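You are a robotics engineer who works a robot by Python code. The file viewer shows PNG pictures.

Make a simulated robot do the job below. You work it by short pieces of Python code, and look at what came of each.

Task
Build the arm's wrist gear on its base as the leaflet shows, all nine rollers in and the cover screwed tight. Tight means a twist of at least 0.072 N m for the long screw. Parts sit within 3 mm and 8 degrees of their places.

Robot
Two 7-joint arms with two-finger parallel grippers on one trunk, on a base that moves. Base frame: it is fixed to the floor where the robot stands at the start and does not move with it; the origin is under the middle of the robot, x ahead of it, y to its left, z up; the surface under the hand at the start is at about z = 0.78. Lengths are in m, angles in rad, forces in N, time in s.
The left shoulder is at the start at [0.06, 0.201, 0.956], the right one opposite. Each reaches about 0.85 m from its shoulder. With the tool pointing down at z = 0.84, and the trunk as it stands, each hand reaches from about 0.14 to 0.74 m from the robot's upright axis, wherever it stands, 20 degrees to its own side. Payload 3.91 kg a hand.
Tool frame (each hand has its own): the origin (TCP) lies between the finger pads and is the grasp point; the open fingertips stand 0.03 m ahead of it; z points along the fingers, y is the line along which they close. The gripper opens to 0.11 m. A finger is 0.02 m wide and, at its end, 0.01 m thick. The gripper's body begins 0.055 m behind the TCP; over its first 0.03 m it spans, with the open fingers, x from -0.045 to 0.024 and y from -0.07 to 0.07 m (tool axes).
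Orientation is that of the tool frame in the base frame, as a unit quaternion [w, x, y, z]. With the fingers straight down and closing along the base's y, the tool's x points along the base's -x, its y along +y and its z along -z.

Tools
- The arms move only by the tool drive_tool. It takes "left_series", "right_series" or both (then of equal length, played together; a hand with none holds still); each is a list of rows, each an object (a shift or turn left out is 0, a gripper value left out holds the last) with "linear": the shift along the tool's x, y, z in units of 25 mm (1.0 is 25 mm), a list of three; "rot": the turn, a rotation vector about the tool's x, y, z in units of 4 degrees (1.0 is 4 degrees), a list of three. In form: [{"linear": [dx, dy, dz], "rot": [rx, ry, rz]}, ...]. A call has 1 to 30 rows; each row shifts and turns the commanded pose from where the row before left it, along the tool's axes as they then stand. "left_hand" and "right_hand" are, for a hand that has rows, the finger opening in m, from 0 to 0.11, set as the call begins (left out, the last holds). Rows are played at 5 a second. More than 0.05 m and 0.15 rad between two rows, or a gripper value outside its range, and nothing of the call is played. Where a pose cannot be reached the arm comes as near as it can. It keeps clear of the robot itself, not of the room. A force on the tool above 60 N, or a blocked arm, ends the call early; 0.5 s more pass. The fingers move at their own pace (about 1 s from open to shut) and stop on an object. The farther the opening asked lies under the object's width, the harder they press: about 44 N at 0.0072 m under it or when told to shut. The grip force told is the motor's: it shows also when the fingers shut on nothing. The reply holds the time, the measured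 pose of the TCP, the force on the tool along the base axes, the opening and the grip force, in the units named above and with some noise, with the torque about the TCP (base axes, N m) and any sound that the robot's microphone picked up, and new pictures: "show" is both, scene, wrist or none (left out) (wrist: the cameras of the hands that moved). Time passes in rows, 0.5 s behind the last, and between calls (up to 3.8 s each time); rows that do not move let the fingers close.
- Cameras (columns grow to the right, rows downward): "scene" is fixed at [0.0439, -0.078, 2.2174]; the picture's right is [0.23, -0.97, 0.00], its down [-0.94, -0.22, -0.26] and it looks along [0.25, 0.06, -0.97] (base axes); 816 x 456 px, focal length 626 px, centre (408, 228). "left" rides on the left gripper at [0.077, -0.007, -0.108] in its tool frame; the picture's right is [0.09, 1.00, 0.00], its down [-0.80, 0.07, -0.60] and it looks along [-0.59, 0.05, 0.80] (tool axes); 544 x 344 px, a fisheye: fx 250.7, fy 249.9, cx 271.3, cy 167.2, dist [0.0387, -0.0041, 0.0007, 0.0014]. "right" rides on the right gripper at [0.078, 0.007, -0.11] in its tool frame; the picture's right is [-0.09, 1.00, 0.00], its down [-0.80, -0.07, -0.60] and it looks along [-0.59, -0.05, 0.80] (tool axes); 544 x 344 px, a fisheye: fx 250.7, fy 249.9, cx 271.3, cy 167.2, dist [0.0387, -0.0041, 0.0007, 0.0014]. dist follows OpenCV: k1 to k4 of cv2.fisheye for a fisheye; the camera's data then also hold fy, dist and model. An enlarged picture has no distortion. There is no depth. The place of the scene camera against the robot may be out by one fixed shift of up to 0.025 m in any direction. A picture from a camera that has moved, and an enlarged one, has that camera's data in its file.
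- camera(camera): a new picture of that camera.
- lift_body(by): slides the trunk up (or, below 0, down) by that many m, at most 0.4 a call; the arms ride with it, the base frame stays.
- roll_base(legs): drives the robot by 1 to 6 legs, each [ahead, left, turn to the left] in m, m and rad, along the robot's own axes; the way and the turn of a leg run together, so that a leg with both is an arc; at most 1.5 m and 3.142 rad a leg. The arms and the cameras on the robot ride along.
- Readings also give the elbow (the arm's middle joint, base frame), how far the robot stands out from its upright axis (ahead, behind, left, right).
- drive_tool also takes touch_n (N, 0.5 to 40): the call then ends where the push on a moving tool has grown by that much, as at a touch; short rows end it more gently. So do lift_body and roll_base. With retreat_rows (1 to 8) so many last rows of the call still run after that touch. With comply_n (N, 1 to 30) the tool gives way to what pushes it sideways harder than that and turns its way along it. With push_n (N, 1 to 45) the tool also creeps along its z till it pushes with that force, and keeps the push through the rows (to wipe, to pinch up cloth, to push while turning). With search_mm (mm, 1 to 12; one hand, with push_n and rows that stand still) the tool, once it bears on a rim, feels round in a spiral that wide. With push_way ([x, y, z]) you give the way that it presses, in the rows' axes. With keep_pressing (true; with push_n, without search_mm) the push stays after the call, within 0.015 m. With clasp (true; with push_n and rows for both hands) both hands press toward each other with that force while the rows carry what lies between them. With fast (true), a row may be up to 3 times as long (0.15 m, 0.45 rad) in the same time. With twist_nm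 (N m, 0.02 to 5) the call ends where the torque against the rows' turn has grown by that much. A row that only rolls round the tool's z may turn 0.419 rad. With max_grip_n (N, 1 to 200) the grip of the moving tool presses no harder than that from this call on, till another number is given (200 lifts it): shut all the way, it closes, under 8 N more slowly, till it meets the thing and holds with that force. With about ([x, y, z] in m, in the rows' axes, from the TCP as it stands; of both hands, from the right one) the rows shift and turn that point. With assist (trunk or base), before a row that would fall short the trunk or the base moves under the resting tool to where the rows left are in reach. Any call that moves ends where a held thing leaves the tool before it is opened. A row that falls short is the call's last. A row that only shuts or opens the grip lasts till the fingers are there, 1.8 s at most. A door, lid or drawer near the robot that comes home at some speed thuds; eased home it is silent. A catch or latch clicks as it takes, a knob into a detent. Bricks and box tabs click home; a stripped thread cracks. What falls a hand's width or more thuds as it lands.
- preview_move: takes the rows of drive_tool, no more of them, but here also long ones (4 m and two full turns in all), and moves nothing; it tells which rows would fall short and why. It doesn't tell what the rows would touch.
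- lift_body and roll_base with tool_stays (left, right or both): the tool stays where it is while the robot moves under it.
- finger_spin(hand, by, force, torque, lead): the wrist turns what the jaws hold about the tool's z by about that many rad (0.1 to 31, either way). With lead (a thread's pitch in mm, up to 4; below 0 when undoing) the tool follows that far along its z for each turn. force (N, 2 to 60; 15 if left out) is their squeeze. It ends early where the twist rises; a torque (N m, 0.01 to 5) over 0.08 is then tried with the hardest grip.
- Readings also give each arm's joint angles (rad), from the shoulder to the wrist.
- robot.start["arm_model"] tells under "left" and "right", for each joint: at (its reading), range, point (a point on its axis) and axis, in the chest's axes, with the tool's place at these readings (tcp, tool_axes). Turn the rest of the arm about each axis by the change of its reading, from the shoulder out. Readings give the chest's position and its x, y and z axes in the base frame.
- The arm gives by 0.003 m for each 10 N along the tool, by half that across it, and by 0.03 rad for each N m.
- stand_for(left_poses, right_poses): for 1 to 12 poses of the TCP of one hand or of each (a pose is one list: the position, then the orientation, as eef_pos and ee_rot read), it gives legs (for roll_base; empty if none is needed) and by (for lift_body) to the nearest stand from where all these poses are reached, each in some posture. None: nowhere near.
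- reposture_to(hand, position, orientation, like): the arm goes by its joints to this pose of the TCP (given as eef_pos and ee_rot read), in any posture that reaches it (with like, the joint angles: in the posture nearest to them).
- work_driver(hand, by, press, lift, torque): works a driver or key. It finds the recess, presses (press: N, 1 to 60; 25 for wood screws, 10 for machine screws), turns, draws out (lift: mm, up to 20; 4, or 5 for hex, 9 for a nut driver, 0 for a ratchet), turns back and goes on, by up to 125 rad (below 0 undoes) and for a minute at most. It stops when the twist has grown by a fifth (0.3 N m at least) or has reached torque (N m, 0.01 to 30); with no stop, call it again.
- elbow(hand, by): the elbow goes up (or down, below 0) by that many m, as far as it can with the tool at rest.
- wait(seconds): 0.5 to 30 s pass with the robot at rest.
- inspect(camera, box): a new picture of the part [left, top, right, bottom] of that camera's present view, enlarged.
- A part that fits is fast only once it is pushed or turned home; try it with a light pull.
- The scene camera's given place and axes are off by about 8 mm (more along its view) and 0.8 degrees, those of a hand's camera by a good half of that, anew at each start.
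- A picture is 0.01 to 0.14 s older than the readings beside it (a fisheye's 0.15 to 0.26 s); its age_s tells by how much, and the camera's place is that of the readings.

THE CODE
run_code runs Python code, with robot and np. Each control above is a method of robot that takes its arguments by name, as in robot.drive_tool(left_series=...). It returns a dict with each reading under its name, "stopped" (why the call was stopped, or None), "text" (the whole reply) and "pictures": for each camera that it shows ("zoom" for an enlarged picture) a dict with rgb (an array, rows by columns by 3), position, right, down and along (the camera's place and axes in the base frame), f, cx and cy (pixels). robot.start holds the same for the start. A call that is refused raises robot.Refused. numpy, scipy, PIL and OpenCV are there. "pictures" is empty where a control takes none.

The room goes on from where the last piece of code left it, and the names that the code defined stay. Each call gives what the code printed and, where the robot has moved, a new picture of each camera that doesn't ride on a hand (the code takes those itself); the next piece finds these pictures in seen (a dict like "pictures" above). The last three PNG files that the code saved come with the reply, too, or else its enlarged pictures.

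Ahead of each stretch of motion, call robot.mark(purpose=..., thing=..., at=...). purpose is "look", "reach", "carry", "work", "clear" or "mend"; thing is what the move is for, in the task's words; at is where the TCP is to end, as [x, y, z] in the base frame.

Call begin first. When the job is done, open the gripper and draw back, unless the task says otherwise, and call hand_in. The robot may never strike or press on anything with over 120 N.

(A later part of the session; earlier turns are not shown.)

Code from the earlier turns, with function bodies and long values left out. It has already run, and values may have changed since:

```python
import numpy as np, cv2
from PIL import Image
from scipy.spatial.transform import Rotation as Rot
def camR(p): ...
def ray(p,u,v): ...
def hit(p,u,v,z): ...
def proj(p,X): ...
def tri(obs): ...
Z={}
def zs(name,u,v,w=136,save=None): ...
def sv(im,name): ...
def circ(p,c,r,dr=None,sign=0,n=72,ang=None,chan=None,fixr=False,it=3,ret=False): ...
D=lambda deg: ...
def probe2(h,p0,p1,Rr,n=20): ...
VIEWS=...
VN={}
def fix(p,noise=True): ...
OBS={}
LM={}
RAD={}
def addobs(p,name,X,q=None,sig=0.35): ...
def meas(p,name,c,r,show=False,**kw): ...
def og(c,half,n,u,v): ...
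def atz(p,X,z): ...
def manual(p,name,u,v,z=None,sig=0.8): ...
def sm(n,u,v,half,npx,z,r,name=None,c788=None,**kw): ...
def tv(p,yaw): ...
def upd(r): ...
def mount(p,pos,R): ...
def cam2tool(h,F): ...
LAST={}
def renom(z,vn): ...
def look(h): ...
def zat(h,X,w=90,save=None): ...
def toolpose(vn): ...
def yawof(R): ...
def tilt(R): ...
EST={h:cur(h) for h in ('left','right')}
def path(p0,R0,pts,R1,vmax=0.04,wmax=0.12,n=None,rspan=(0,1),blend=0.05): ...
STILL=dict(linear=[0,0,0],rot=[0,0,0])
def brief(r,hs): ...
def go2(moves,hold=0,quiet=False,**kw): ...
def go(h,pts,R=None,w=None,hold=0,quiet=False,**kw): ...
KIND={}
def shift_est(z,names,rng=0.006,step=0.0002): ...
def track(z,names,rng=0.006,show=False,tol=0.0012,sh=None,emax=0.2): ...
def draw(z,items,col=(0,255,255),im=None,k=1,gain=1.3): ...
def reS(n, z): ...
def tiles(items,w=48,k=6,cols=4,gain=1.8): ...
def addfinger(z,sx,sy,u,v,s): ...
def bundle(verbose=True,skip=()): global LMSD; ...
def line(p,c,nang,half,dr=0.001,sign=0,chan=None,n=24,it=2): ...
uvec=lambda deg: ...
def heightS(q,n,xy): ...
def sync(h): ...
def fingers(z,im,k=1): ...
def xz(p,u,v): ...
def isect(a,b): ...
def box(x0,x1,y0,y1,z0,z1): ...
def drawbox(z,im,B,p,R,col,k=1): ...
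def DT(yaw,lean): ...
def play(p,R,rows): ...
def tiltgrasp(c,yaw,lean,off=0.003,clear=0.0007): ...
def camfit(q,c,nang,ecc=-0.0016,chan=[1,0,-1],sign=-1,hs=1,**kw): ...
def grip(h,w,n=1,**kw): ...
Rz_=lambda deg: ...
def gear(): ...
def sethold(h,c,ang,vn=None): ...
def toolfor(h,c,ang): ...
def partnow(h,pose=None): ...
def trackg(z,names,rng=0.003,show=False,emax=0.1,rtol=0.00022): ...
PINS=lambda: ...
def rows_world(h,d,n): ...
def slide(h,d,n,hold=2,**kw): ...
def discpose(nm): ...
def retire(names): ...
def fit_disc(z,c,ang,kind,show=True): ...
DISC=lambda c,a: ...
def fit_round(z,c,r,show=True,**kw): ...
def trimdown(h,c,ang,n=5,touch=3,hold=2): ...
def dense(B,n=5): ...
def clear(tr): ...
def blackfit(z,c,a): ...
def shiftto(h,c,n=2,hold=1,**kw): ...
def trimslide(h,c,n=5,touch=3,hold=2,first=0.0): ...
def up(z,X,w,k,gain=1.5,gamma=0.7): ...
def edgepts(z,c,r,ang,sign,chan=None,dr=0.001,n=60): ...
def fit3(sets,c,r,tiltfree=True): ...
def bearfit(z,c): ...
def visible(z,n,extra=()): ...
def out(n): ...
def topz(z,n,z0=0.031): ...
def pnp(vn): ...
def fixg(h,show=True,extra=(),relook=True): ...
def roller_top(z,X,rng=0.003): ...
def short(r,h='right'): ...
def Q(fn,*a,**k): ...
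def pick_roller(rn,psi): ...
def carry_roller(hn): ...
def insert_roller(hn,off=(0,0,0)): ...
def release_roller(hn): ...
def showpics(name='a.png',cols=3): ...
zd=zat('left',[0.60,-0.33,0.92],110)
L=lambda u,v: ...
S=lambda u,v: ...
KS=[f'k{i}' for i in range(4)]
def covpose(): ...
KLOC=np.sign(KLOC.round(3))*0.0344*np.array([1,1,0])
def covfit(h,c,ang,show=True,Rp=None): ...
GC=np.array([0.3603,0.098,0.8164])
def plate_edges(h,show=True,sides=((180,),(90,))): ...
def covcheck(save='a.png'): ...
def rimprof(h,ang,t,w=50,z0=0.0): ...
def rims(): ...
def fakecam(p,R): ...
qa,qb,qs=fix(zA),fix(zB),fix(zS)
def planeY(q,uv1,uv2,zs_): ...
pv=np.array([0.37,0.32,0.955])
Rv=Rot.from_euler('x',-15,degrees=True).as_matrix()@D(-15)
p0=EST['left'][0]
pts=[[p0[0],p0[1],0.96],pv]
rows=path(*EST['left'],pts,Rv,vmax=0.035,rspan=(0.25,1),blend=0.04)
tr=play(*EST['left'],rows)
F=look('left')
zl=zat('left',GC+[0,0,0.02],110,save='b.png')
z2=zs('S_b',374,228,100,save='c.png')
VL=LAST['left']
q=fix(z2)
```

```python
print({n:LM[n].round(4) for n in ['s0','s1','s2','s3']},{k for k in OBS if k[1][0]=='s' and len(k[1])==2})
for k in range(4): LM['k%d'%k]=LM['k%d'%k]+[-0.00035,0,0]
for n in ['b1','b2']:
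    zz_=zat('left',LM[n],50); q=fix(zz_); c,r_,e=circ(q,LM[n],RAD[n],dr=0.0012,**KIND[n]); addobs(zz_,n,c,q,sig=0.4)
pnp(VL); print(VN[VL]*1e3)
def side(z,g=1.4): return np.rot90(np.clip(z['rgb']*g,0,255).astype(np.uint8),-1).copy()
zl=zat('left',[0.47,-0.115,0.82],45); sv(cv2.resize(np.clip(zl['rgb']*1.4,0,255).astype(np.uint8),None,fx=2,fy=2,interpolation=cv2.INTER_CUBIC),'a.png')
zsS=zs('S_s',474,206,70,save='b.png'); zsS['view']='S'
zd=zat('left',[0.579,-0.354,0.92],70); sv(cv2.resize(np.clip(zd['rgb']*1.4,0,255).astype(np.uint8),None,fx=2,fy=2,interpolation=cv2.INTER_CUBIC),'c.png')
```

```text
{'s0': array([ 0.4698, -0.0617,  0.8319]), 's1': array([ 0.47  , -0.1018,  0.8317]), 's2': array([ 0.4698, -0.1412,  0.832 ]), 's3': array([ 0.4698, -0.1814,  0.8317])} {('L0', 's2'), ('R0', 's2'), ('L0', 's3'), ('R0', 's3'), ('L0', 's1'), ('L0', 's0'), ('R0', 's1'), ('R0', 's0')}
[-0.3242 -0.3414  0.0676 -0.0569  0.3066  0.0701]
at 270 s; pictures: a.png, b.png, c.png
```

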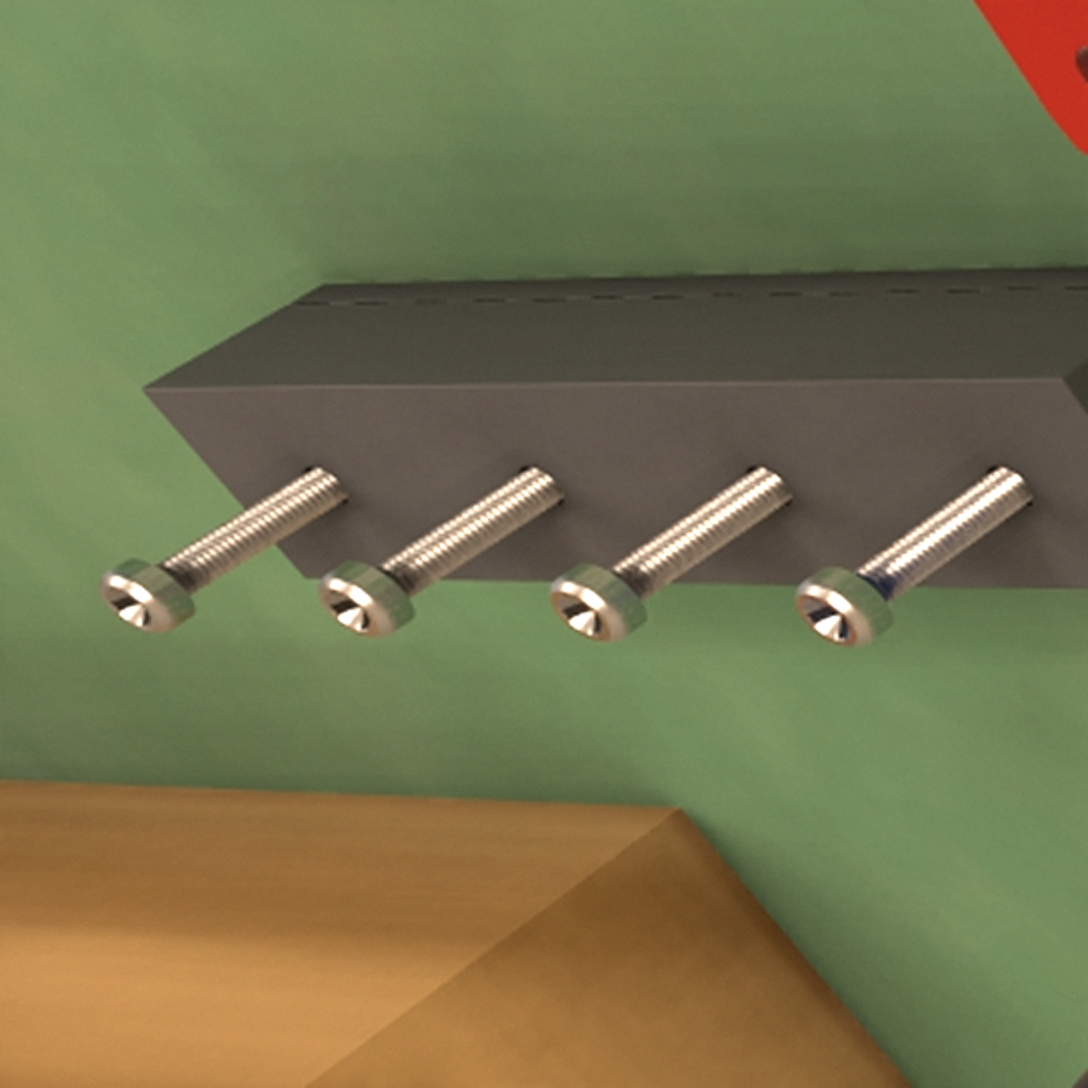

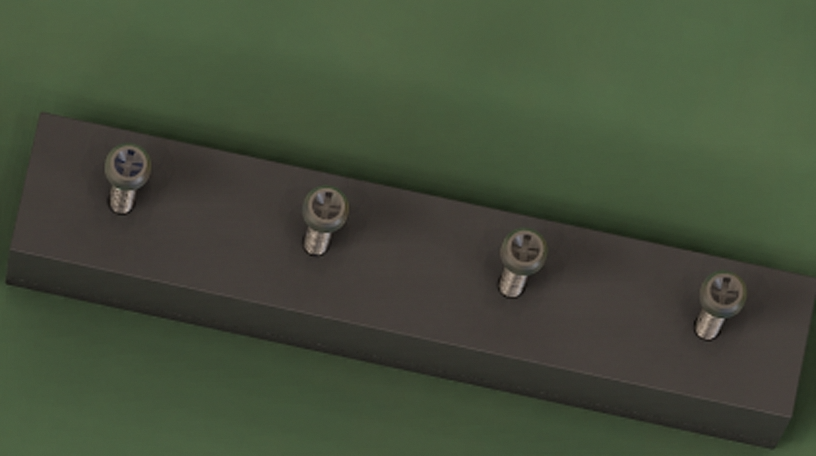

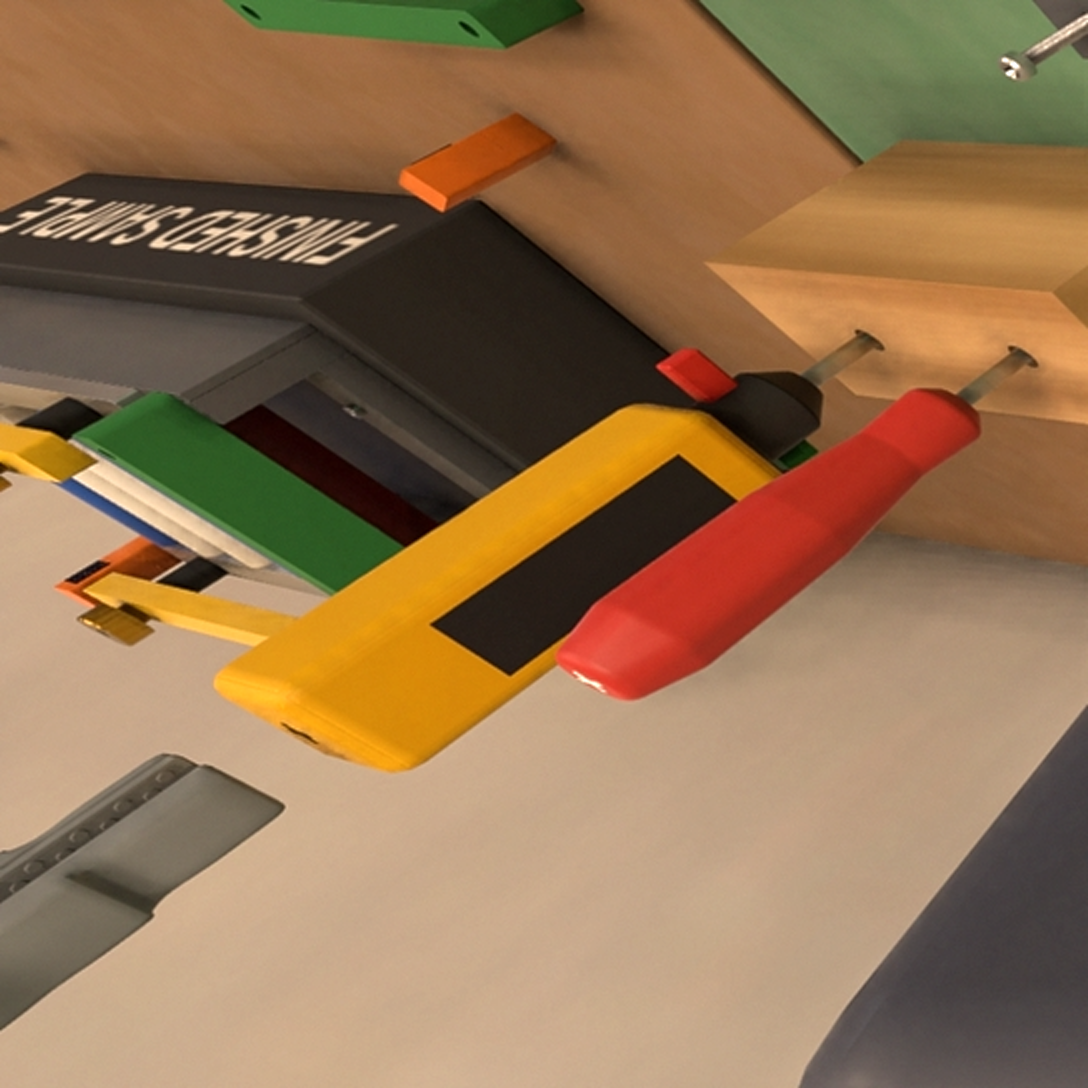

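```python
ql,qs2,qd=fix(zl),fix(zsS),fix(zd)
for n,a,b in [('s0',(829,617),(128,163)),('s1',(585,612),(326,206.5)),('s2',(353,607),(525,248)),('s3',(133,603),(724,291))]:
    X,e=tri([(ql,a[0]/2,a[1]/2),(qs2,*b)]); print(n,X.round(4),np.round(np.array(e)*1e3,2),((X-LM[n])*1e3).round(1)); LM[n]=X
for n,a,b in [('f0',(1012,487),(121,203)),('f1',(772,486),(315,245)),('f2',(543,486),(511,287)),('f3',(327,486),(708,329))]:
    X,e=tri([(ql,a[0]/2,a[1]/2),(qs2,*b)]); print(n,X.round(4),np.round(np.array(e)*1e3,2))
def aty(q,u,v,y): d=ray(q,u,v); return q['position']+d*(y-q['position'][1])/d[1]
print('cross',aty(qd,150,366.5,-0.3542),'hole',aty(qd,434,170.5,-0.3536),'nose',aty(qd,405,189,-0.3536))
print('pad corners',[aty(qd,u/2,v/2,-0.333).round(4) for u,v in [(680,456),(430,624),(510,674),(741,499)]])
print('finger', [aty(qd,u/2,v/2,-0.356+0.0065+0.01).round(4) for u,v in [(203,766),(285,806)]])
```

```text
s0 [ 0.4704 -0.0617  0.8313] [0.13 0.13] [ 0.6 -0.  -0.6]
s1 [ 0.4704 -0.1017  0.8311] [0.26 0.26] [ 0.4  0.1 -0.6]
s2 [ 0.4705 -0.1417  0.831 ] [0.14 0.14] [ 0.7 -0.5 -1. ]
s3 [ 0.4704 -0.1816  0.8311] [0.17 0.17] [ 0.6 -0.2 -0.6]
f0 [ 0.4703 -0.0617  0.8054] [0.5 0.5]
f1 [ 0.4703 -0.1016  0.8054] [0.53 0.53]
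f2 [ 0.4703 -0.1417  0.8056] [0.57 0.57]
f3 [ 0.4703 -0.1819  0.8056] [0.6 0.6]
cross [ 0.579  -0.3542  1.0069] hole [ 0.5805 -0.3536  0.8517] nose [ 0.5795 -0.3536  0.8706]
pad corners [array([ 0.5677, -0.333 ,  0.913 ]), array([ 0.5663, -0.333 ,  0.9765]), array([ 0.5917, -0.333 ,  0.9765]), array([ 0.5904, -0.333 ,  0.9122])]
finger [array([ 0.5655, -0.3395,  1.0223]), array([ 0.587 , -0.3395,  1.0218])]
at 270 s; pictures: none, as the robot has not moved
```

```python
PD=np.array([0.5791,-0.3541,0.957])
robot.mark(purpose='reach',thing='electric driver',at=[float(x) for x in PD])
look('right'); sync('right'); p0=EST['right'][0]
rows=[STILL]*4+path(*EST['right'],[[PD[0],PD[1],1.03],PD+[0,0,0.001]],D(0),n=9,blend=0.02,rspan=(0,0.5))+[STILL]*2
r=upd(robot.drive_tool(right_series=rows,right_hand=0.064,touch_n=8)); brief(r,['right'])
F=look('right'); print(toolpose(LAST['right'])[0],yawof(toolpose(LAST['right'])[1]),tilt(toolpose(LAST['right'])[1]))
Image.fromarray(F['rgb']).resize((1088,688)).save('a.png')
def lz(X,w,save=None,g=1.4,k=2):
    """zoom of the resting left camera, using the calibrated view VL"""
    LAST['left']=VL; z=zat('left',X,w)
    if save: sv(cv2.resize(np.clip(z['rgb']*g,0,255).astype(np.uint8),None,fx=k,fy=k,interpolation=cv2.INTER_CUBIC),save)
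    return z
zd=lz([0.579,-0.354,0.94],70,'b.png')
```

```text
right pos [ 0.5783 -0.3533  0.957 ] yaw -0.00 tilt [-0.23 -0.23] F [0.0, 0.2, -0.3] T [0.01, 0.01, 0.01] w 0.0643 gf 0.1
t 275.9 stopped None trunk [-0.572, 0.018] {'left_mean force': [-0.13, 0.4, -0.24], 'right_mean force': [-0.3, 0.02, -0.2], "right joints allow a turn about the tool's z of": [3.665, -3.142]}
[ 0.5782 -0.3542  0.9575] 0.030049596767475383 [-0.2053 -0.2358]
at 276 s; pictures: scene, a.png, b.png
```

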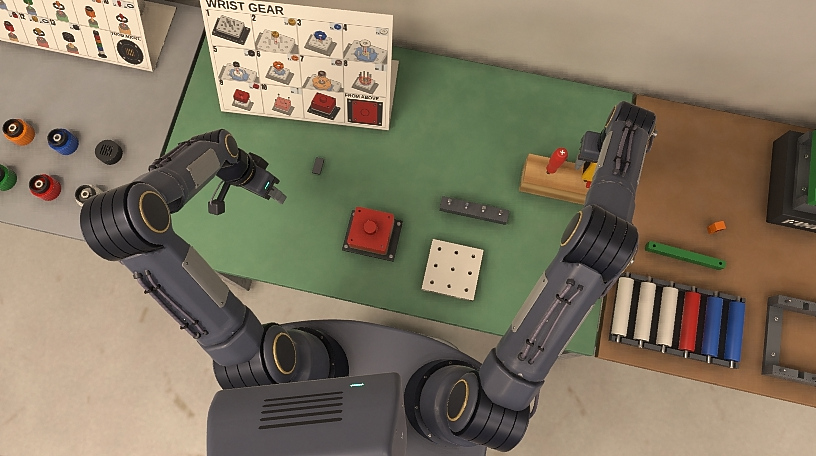

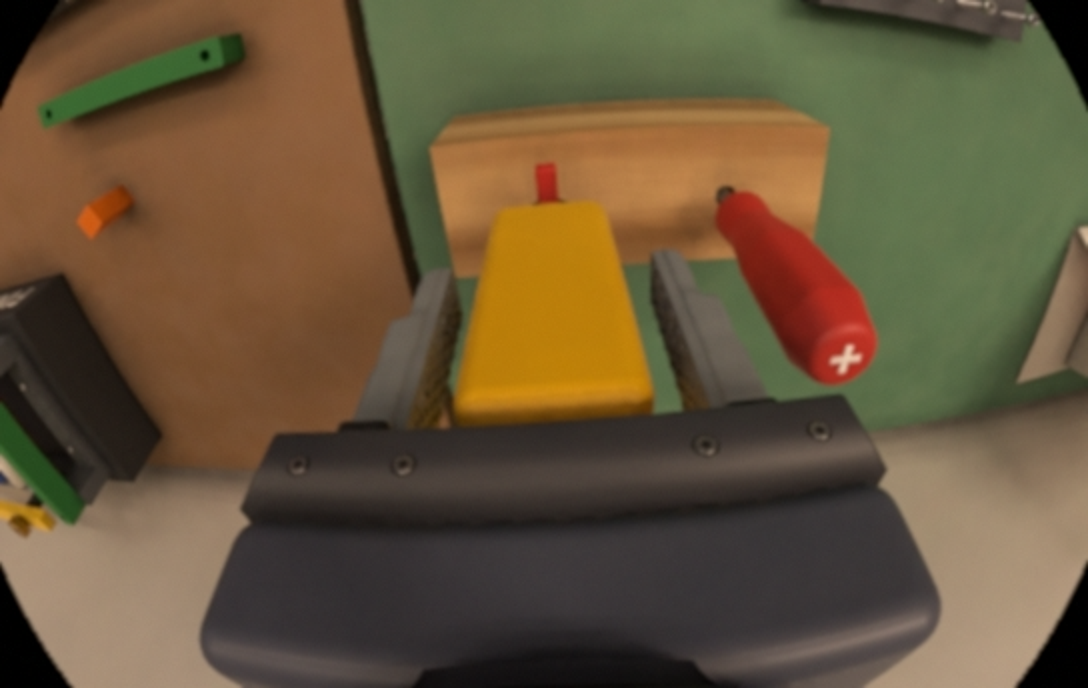

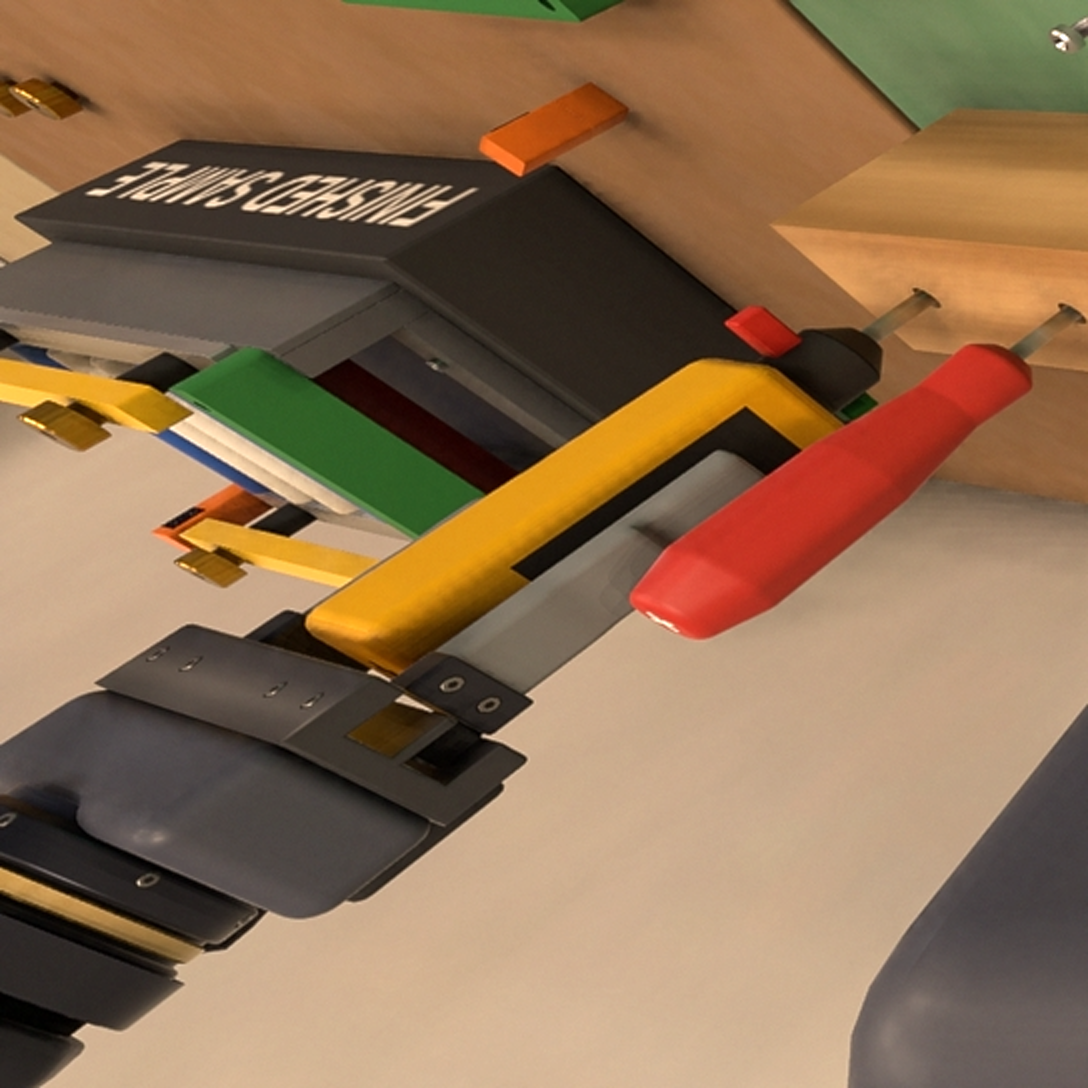

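```python
r=grip('right',0.0,2,max_grip_n=200)
look('right'); sync('right'); PG,RG=toolpose(LAST['right']); print('grasp pose',PG,yawof(RG),tilt(RG))
zd=lz([0.579,-0.354,0.90],60,'a.png')
zr=zat('right',[0.57,-0.354,0.90],100,save='b.png'); Z['Rgrasp']=zr; Z['Lgrasp']=zd
```

```text
right pos [ 0.5784 -0.3537  0.9575] yaw -0.00 tilt [-0.11 -0.11] F [-0.2, -0.9, 2.4] T [0.02, 0.0, -0.02] w 0.0417 gf 44.1
t 277.1 stopped None trunk [-0.572, 0.018] {'left_mean force': [-0.08, -0.08, 0.02], 'right_mean force': [-0.1, 0.11, 0.73], "right joints allow a turn about the tool's z of": [3.665, -3.142]}
grasp pose [ 0.5783 -0.3545  0.958 ] 0.024005067328636047 [-0.1037 -0.1211]
at 277 s; pictures: scene, a.png, b.png
```

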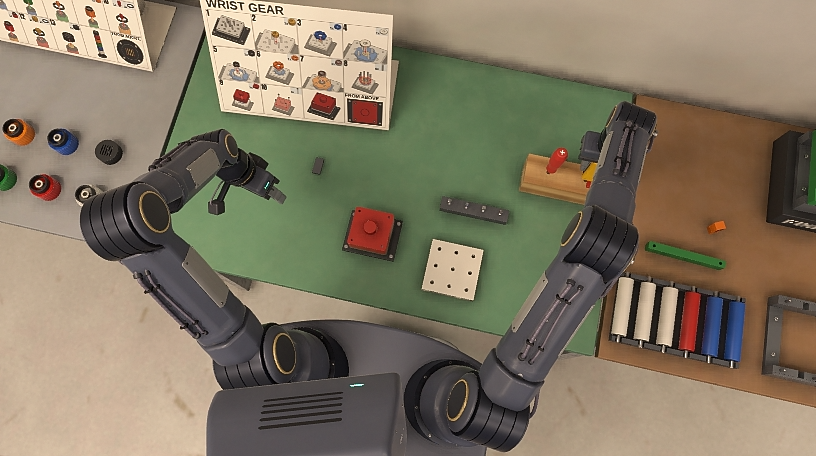

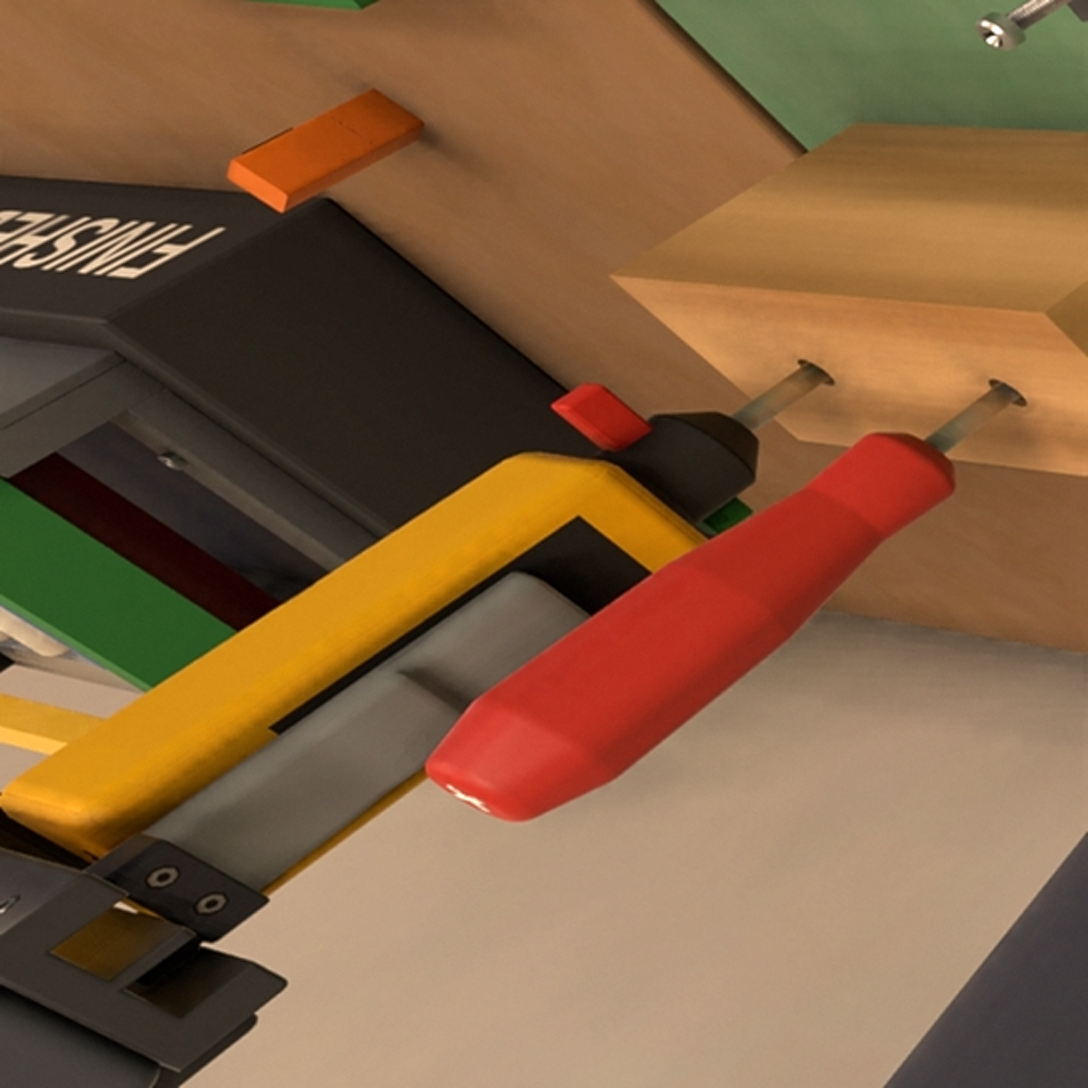

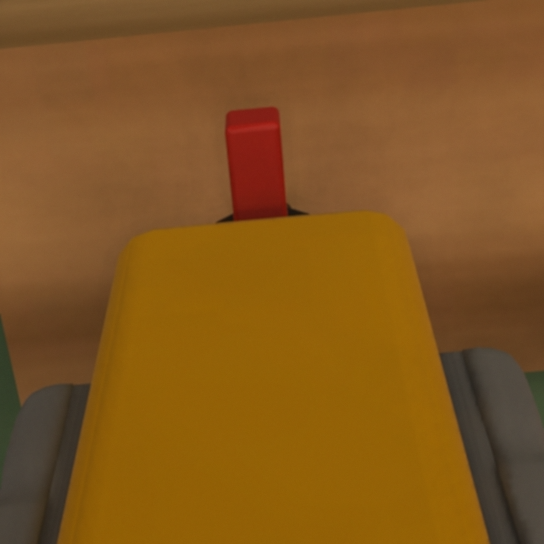

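```python
robot.mark(purpose='carry',thing='electric driver to the first screw',at=[0.4696,-0.0617,1.0])
sync('right'); p0=EST['right'][0]
pts=[[p0[0],p0[1],1.07],[0.495,-0.325,1.06],[0.4696,-0.0620,1.027]]
rows=path(*EST['right'],pts,EST['right'][1],vmax=0.03,blend=0.025); tr=play(*EST['right'],rows); print(len(rows),clear(tr),[(t[0]*1e3).round().tolist() for t in tr[:12]])
print(robot.preview_move(right_series=rows)['text'][:300])
r=go('right',pts,EST['right'][1],hold=2,vmax=0.03,blend=0.025)
F=look('right'); p,R=toolpose(LAST['right']); print(p,yawof(R),tilt(R))
zl=lz([0.47,-0.0617,0.865],50,'a.png')
zr=zat('right',[0.47,-0.0617,0.85],100,save='b.png')
zsS=zs('S_s',468,200,100,save='c.png'); zsS['view']='S'
```

```text
23 wall 0.236 leaflet 0.297 [[578.0, -355.0, 958.0], [578.0, -355.0, 961.0], [578.0, -355.0, 968.0], [578.0, -355.0, 979.0], [578.0, -355.0, 994.0], [578.0, -355.0, 1013.0], [578.0, -355.0, 1034.0], [576.0, -354.0, 1058.0], [555.0, -346.0, 1067.0], [530.0, -337.0, 1064.0], [504.0, -325.0, 1061.0], [493.0, -299.0, 1057.0]]
every row is in reach
right pos [ 0.4701 -0.0605  1.0272] yaw -0.00 tilt [-0.11 -0.11] F [0.1, -0.3, -3.5] T [-0.02, 0.02, 0.02] w 0.0417 gf 44.2
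t 282.7 stopped None trunk [-0.572, 0.018] {'left_mean force': [-0.01, 0.18, 0.31], 'right_mean force': [-0.02, 0.22, -3.15], "right joints allow a turn about the tool's z of": [3.316, -4.014]}
[ 0.4702 -0.061   1.0272] 0.04314382518243687 [-0.0989 -0.1576]
at 283 s; pictures: scene, a.png, b.png, c.png
```

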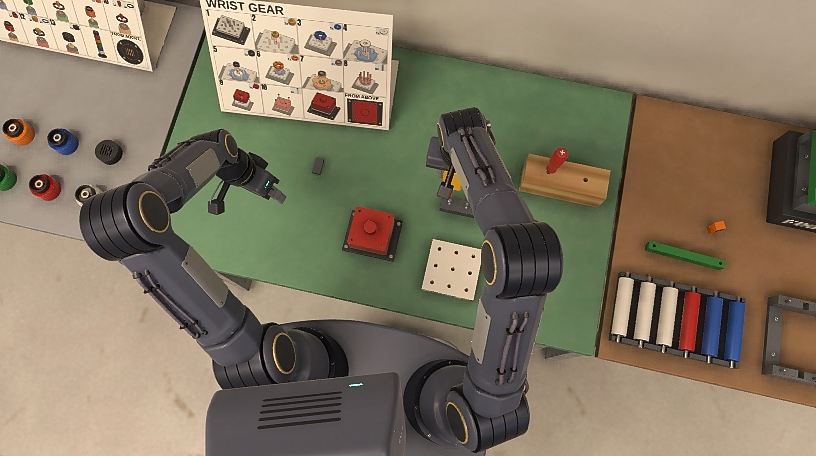

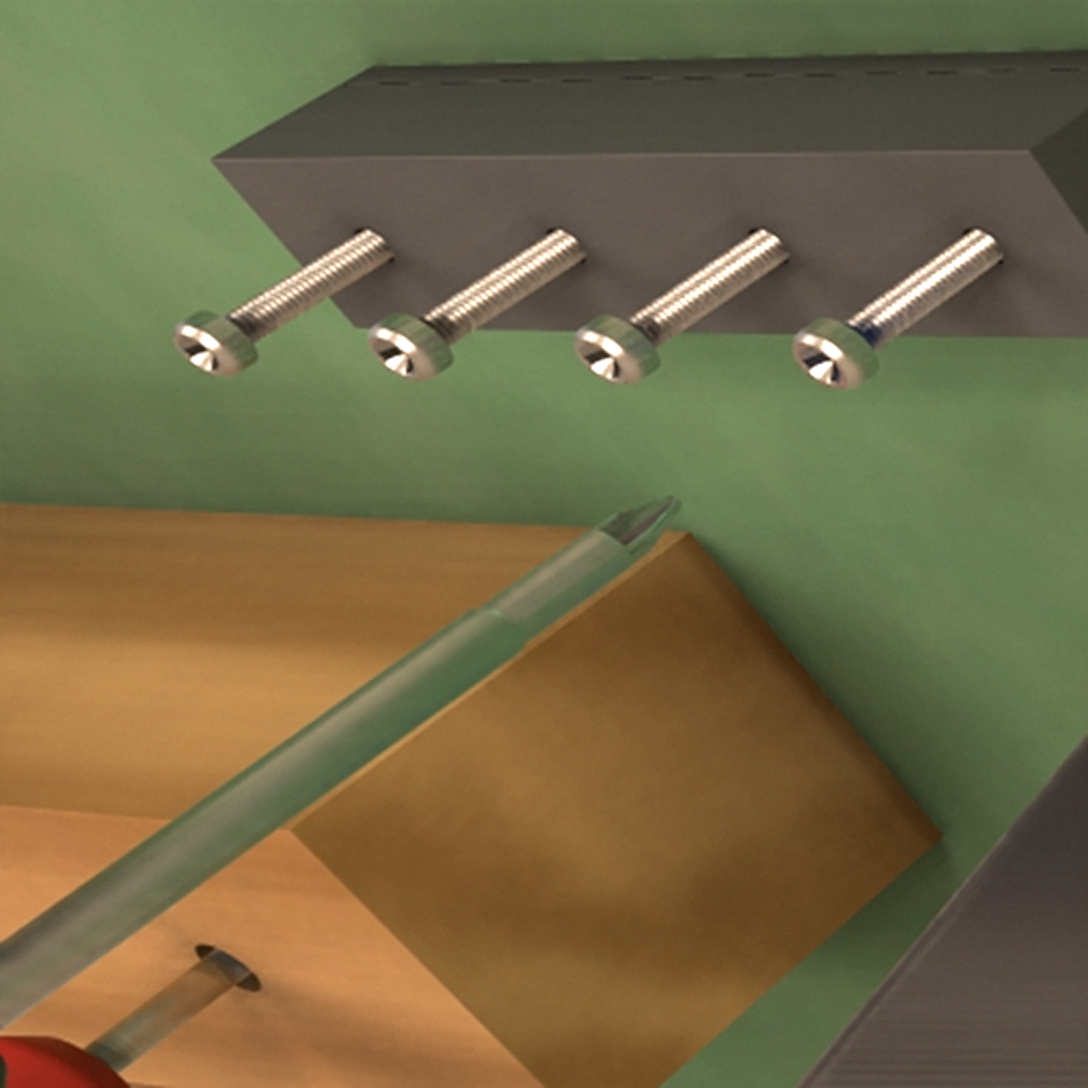

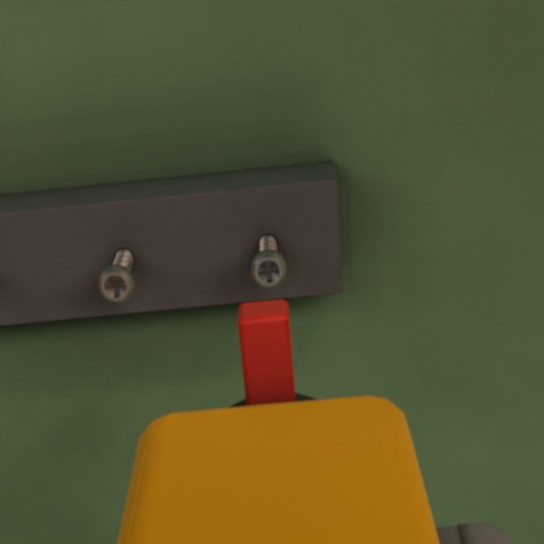

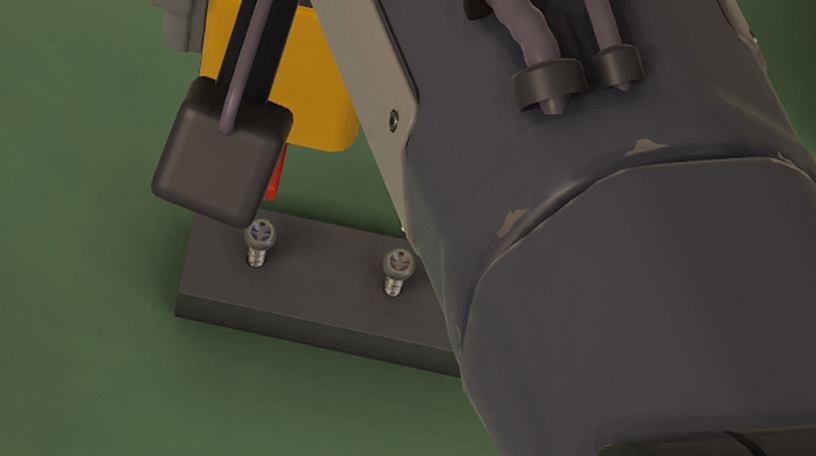

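```python
ql=fix(zl)
print('left view check',[(proj(ql,LM[n])[0]*2).round(1) for n in ['s0','s1','s2','s3']])
for n in ['s0','s1','s2','s3']: RAD[n]=0.0047
zr2=zat('right',[0.47,-0.08,0.84],60); sv(cv2.resize(np.clip(zr2['rgb']*1.8,0,255).astype(np.uint8),None,fx=2,fy=2,interpolation=cv2.INTER_CUBIC),'a.png')
qr=fix(zr2); print([(proj(qr,LM[n])[0]*2).round(1) for n in ['s0','s1']])
zl3=lz([0.47,-0.0617,0.95],70,'b.png')
p,R=toolpose(LAST['right'])
for yy in (-0.0617,-0.061,-0.060):
    T=aty(ql,675/2,501/2,yy); S_=aty(ql,0,985/2,yy); print(yy,T.round(4),(R.T@(T-p)*1e3).round(2),'shaft',(R.T@(S_-p)*1e3).round(2))
```

```text
left view check [array([831.1, 370.7]), array([613.7, 365.6]), array([407.9, 362.4]), array([212.3, 358.9])]
[array([795.5, 521.7]), array([278.8, 571.3])]
-0.0617 [ 0.472  -0.0617  0.8554] [ -2.11  -0.25 171.75] shaft [-1.11 -0.46 91.92]
-0.061 [ 0.4717 -0.061   0.8557] [ -1.81   0.45 171.41] shaft [-0.82  0.23 91.71]
-0.06 [ 0.4713 -0.06    0.8562] [ -1.38   1.45 170.92] shaft [-0.39  1.23 91.41]
at 283 s; pictures: a.png, b.png
```

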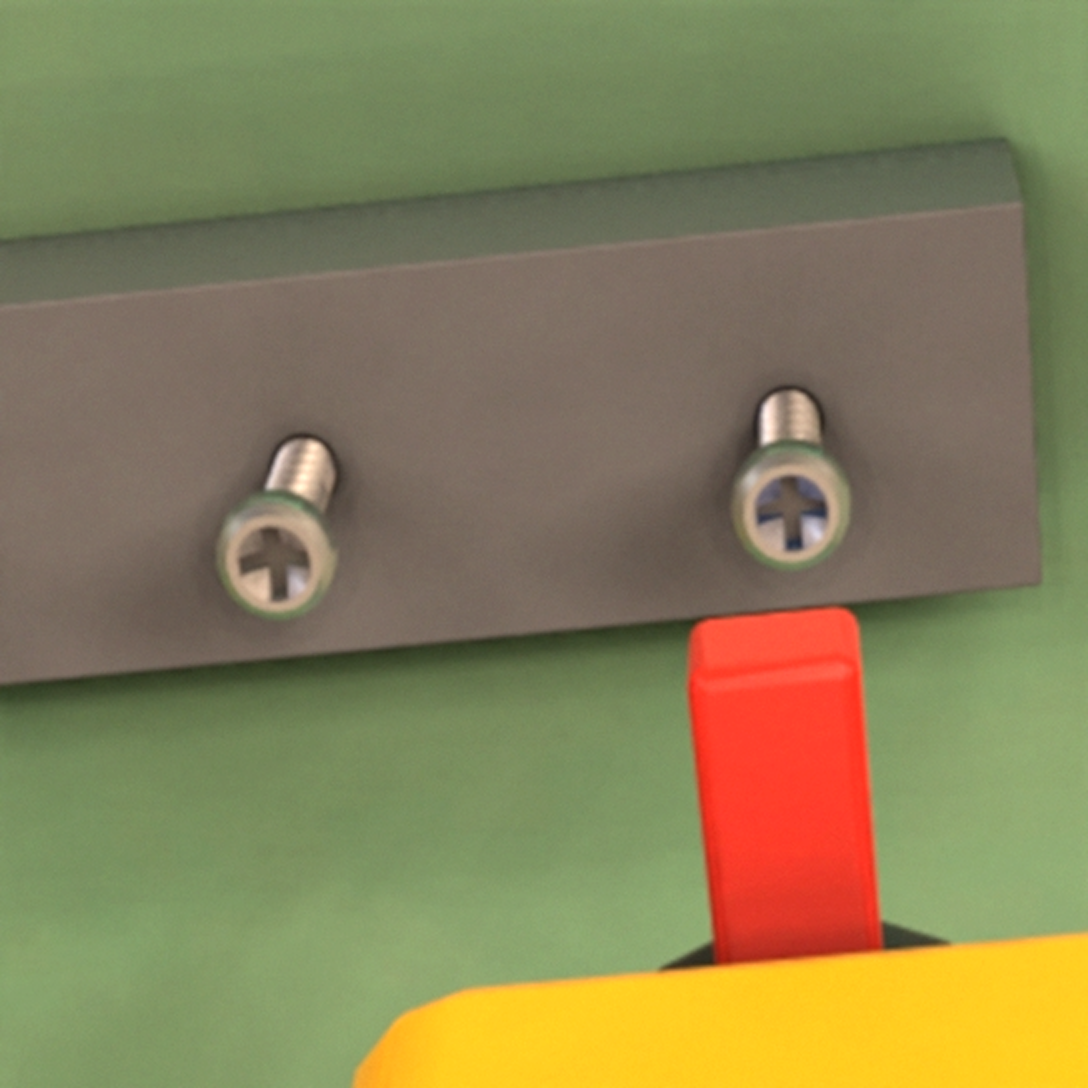

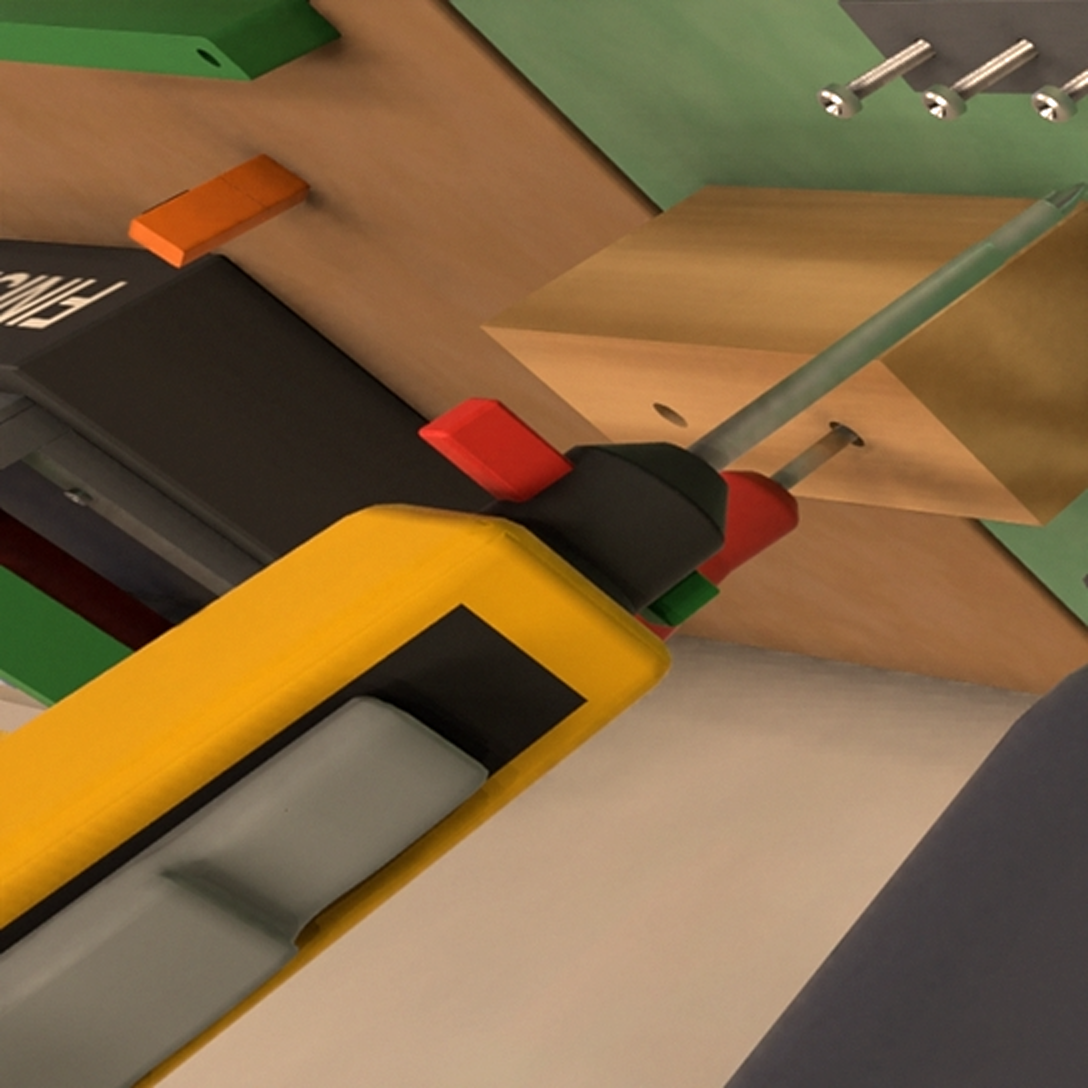

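```python
zs_all=VIEWS[VL]['zs']; print(len(zs_all),[round(z_['f']) for z_ in zs_all])
REFS=[(z_['rgb'].copy(),fix(z_)) for z_ in zs_all[:11]]
def gm(im):
    g=cv2.GaussianBlur(im.astype(np.float32),(0,0),1.0); g=np.log(g+15); return np.dstack([cv2.Sobel(g[...,c],cv2.CV_32F,a,b) for c in (0,1) for a,b in ((1,0),(0,1))])
def align(z,show=True):
    """camera of a left zoom, turned so that fixed things agree with the reference zooms"""
    q=fix(z); K=lambda q:np.array([[q['f'],0,q['cx']-.5],[0,q['f'],q['cy']-.5],[0,0,1]]); G=gm(z['rgb']); S=[]
    for im,qr_ in REFS:
        if np.dot(qr_['along'],q['along'])<0.9: continue
        H=K(q)@camR(q).T@camR(qr_)@np.linalg.inv(K(qr_)); Wp=cv2.warpPerspective(im,H,(544,544),flags=cv2.INTER_CUBIC); M=cv2.warpPerspective(np.ones((544,544),np.uint8),H,(544,544),flags=cv2.INTER_NEAREST)
        M=cv2.erode(M,np.ones((9,9),np.uint8)); Gw=gm(Wp); m=22
        for v in range(m,544-m-56,28):
            for u in range(m,544-m-56,28):
                if not M[v:v+56,u:u+56].all(): continue
                T=Gw[v:v+56,u:u+56]; g=T.reshape(-1,2); ev=np.linalg.eigvalsh(g.T@g/len(g))
                if ev[0]<0.004: continue
                C=cv2.matchTemplate(G[v-m:v+56+m,u-m:u+56+m],T,cv2.TM_CCORR_NORMED); j,i=np.unravel_index(C.argmax(),C.shape)
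                if C[j,i]<0.8 or min(i,j)<1 or max(i,j)>2*m-1: continue
                pk=lambda a,b,c:0.5*(a-c)/(a-2*b+c)
                S.append((i-m+pk(*C[j,i-1:i+2]),j-m+pk(*C[j-1:j+2,i])))
    if len(S)<2:
        print('align: no match'); return q
    S=np.array(S); s=np.median(S,0)
    if show: print('align',len(S),s.round(2),'mad',np.median(np.abs(S-s),0).round(2))
    q['cx']=q['cx']+s[0]; q['cy']=q['cy']+s[1]; return q
ql=align(zl); print([(proj(ql,LM[n])[0]*2).round(1) for n in ['s0','s1','s2','s3']])
vn=LAST['right']
for n,uv in (('s0',(791.5,513)),('s1',(275,563))):
    OBS[(vn,n)]=(ray(zr2,uv[0]/2,uv[1]/2),zr2['position'].copy(),0.6/1500)
pnp(vn); p,R=toolpose(vn); print(VN[vn]*1e3,p,tilt(R))
qr=fix(zr2)
# bar centre line in tool y
for uv,zt_ in (((775,675),0.0715),((797,958),0.0715)):
    X=hit(qr,uv[0]/2,uv[1]/2,p[2]-zt_); print('bar in tool',(R.T@(X-p)*1e3).round(2))
yy=(p+R@[0,0,0.1715])[1]
T=aty(ql,675/2,501/2,yy); S_=aty(ql,0,985/2,yy); print(yy,T.round(4),(R.T@(T-p)*1e3).round(2),'shaft',(R.T@(S_-p)*1e3).round(2),'tip-head',((T-LM['s0'])*1e3).round(2))
```

```text
15 [791, 1817, 2029, 1720, 1465, 2029, 1916, 2029, 1916, 1861, 771, 730, 960, 1655, 885]
align 119 [-4.9  -4.75] mad [0.22 0.25]
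[array([821.3, 361.2]), array([603.9, 356.1]), array([398.1, 352.9]), array([202.5, 349.4])]
[ 0.5178  0.1975  0.1793  0.1442 -0.4059  0.0109] [ 0.4707 -0.0608  1.0273] [-0.0756 -0.1493]
bar in tool [27.32 -0.06 71.54]
bar in tool [13.47 -0.25 71.52]
-0.06123257021111609 [ 0.4734 -0.0612  0.8555] [ -2.94  -0.   171.87] shaft [-1.73 -0.21 91.92] tip-head [ 3.    0.48 24.16]
at 283 s; pictures: none, as the robot has not moved
```

```python
TIP=np.array([-0.0027,0,0.1718])
def tipnow():
    p,R=toolpose(LAST['right']); return p+R@TIP
def mark_pts(im,q,pts,k=2):
    for X,col in pts:
        u,v=proj(q,np.array(X,float))[0]*k; cv2.drawMarker(im,(int(round(u-.5)),int(round(v-.5))),col,cv2.MARKER_CROSS,14,1,cv2.LINE_AA)
    return im
def sidelook(X,w=40,save='a.png',extra=(),g=1.4):
    z=lz(X,w); q=align(z); im=cv2.resize(np.clip(z['rgb']*g,0,255).astype(np.uint8),None,fx=2,fy=2,interpolation=cv2.INTER_CUBIC)
    sv(mark_pts(im,q,[(tipnow(),(255,0,255))]+[(x,(0,255,255)) for x in extra]),save); return z,q
robot.mark(purpose='reach',thing='first screw',at=[float(x) for x in LM['s0']+[-0.0027,0,0.177]])
sync('right'); d=LM['s0']+[0,0,0.0055]-tipnow(); print(d*1e3)
r=slide('right',d,3,hold=2)
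look('right'); print('tip-head',((tipnow()-LM['s0'])*1e3).round(2))
zl,ql=sidelook(LM['s0']+[0,0,0.005],40,extra=[LM['s0']])
zr=zat('right',LM['s0'],60,save='b.png')
```

```text
[ -2.7661  -0.4801 -18.7309]
right pos [ 0.4675 -0.0622  1.0082] yaw -0.00 tilt [-0.11 -0.11] F [0.1, 0.2, -3.3] T [0.0, -0.02, -0.02] w 0.0417 gf 43.7
t 283.8 stopped None trunk [-0.572, 0.018] {'left_mean force': [0.24, -0.4, -0.35], 'right_mean force': [-0.34, -0.24, -3.58], "right joints allow a turn about the tool's z of": [3.491, -4.014]}
tip-head [-0.38 -0.81  5.75]
align 129 [-6.38 -5.47] mad [0.36 0.45]
at 284 s; pictures: scene, a.png, b.png
```

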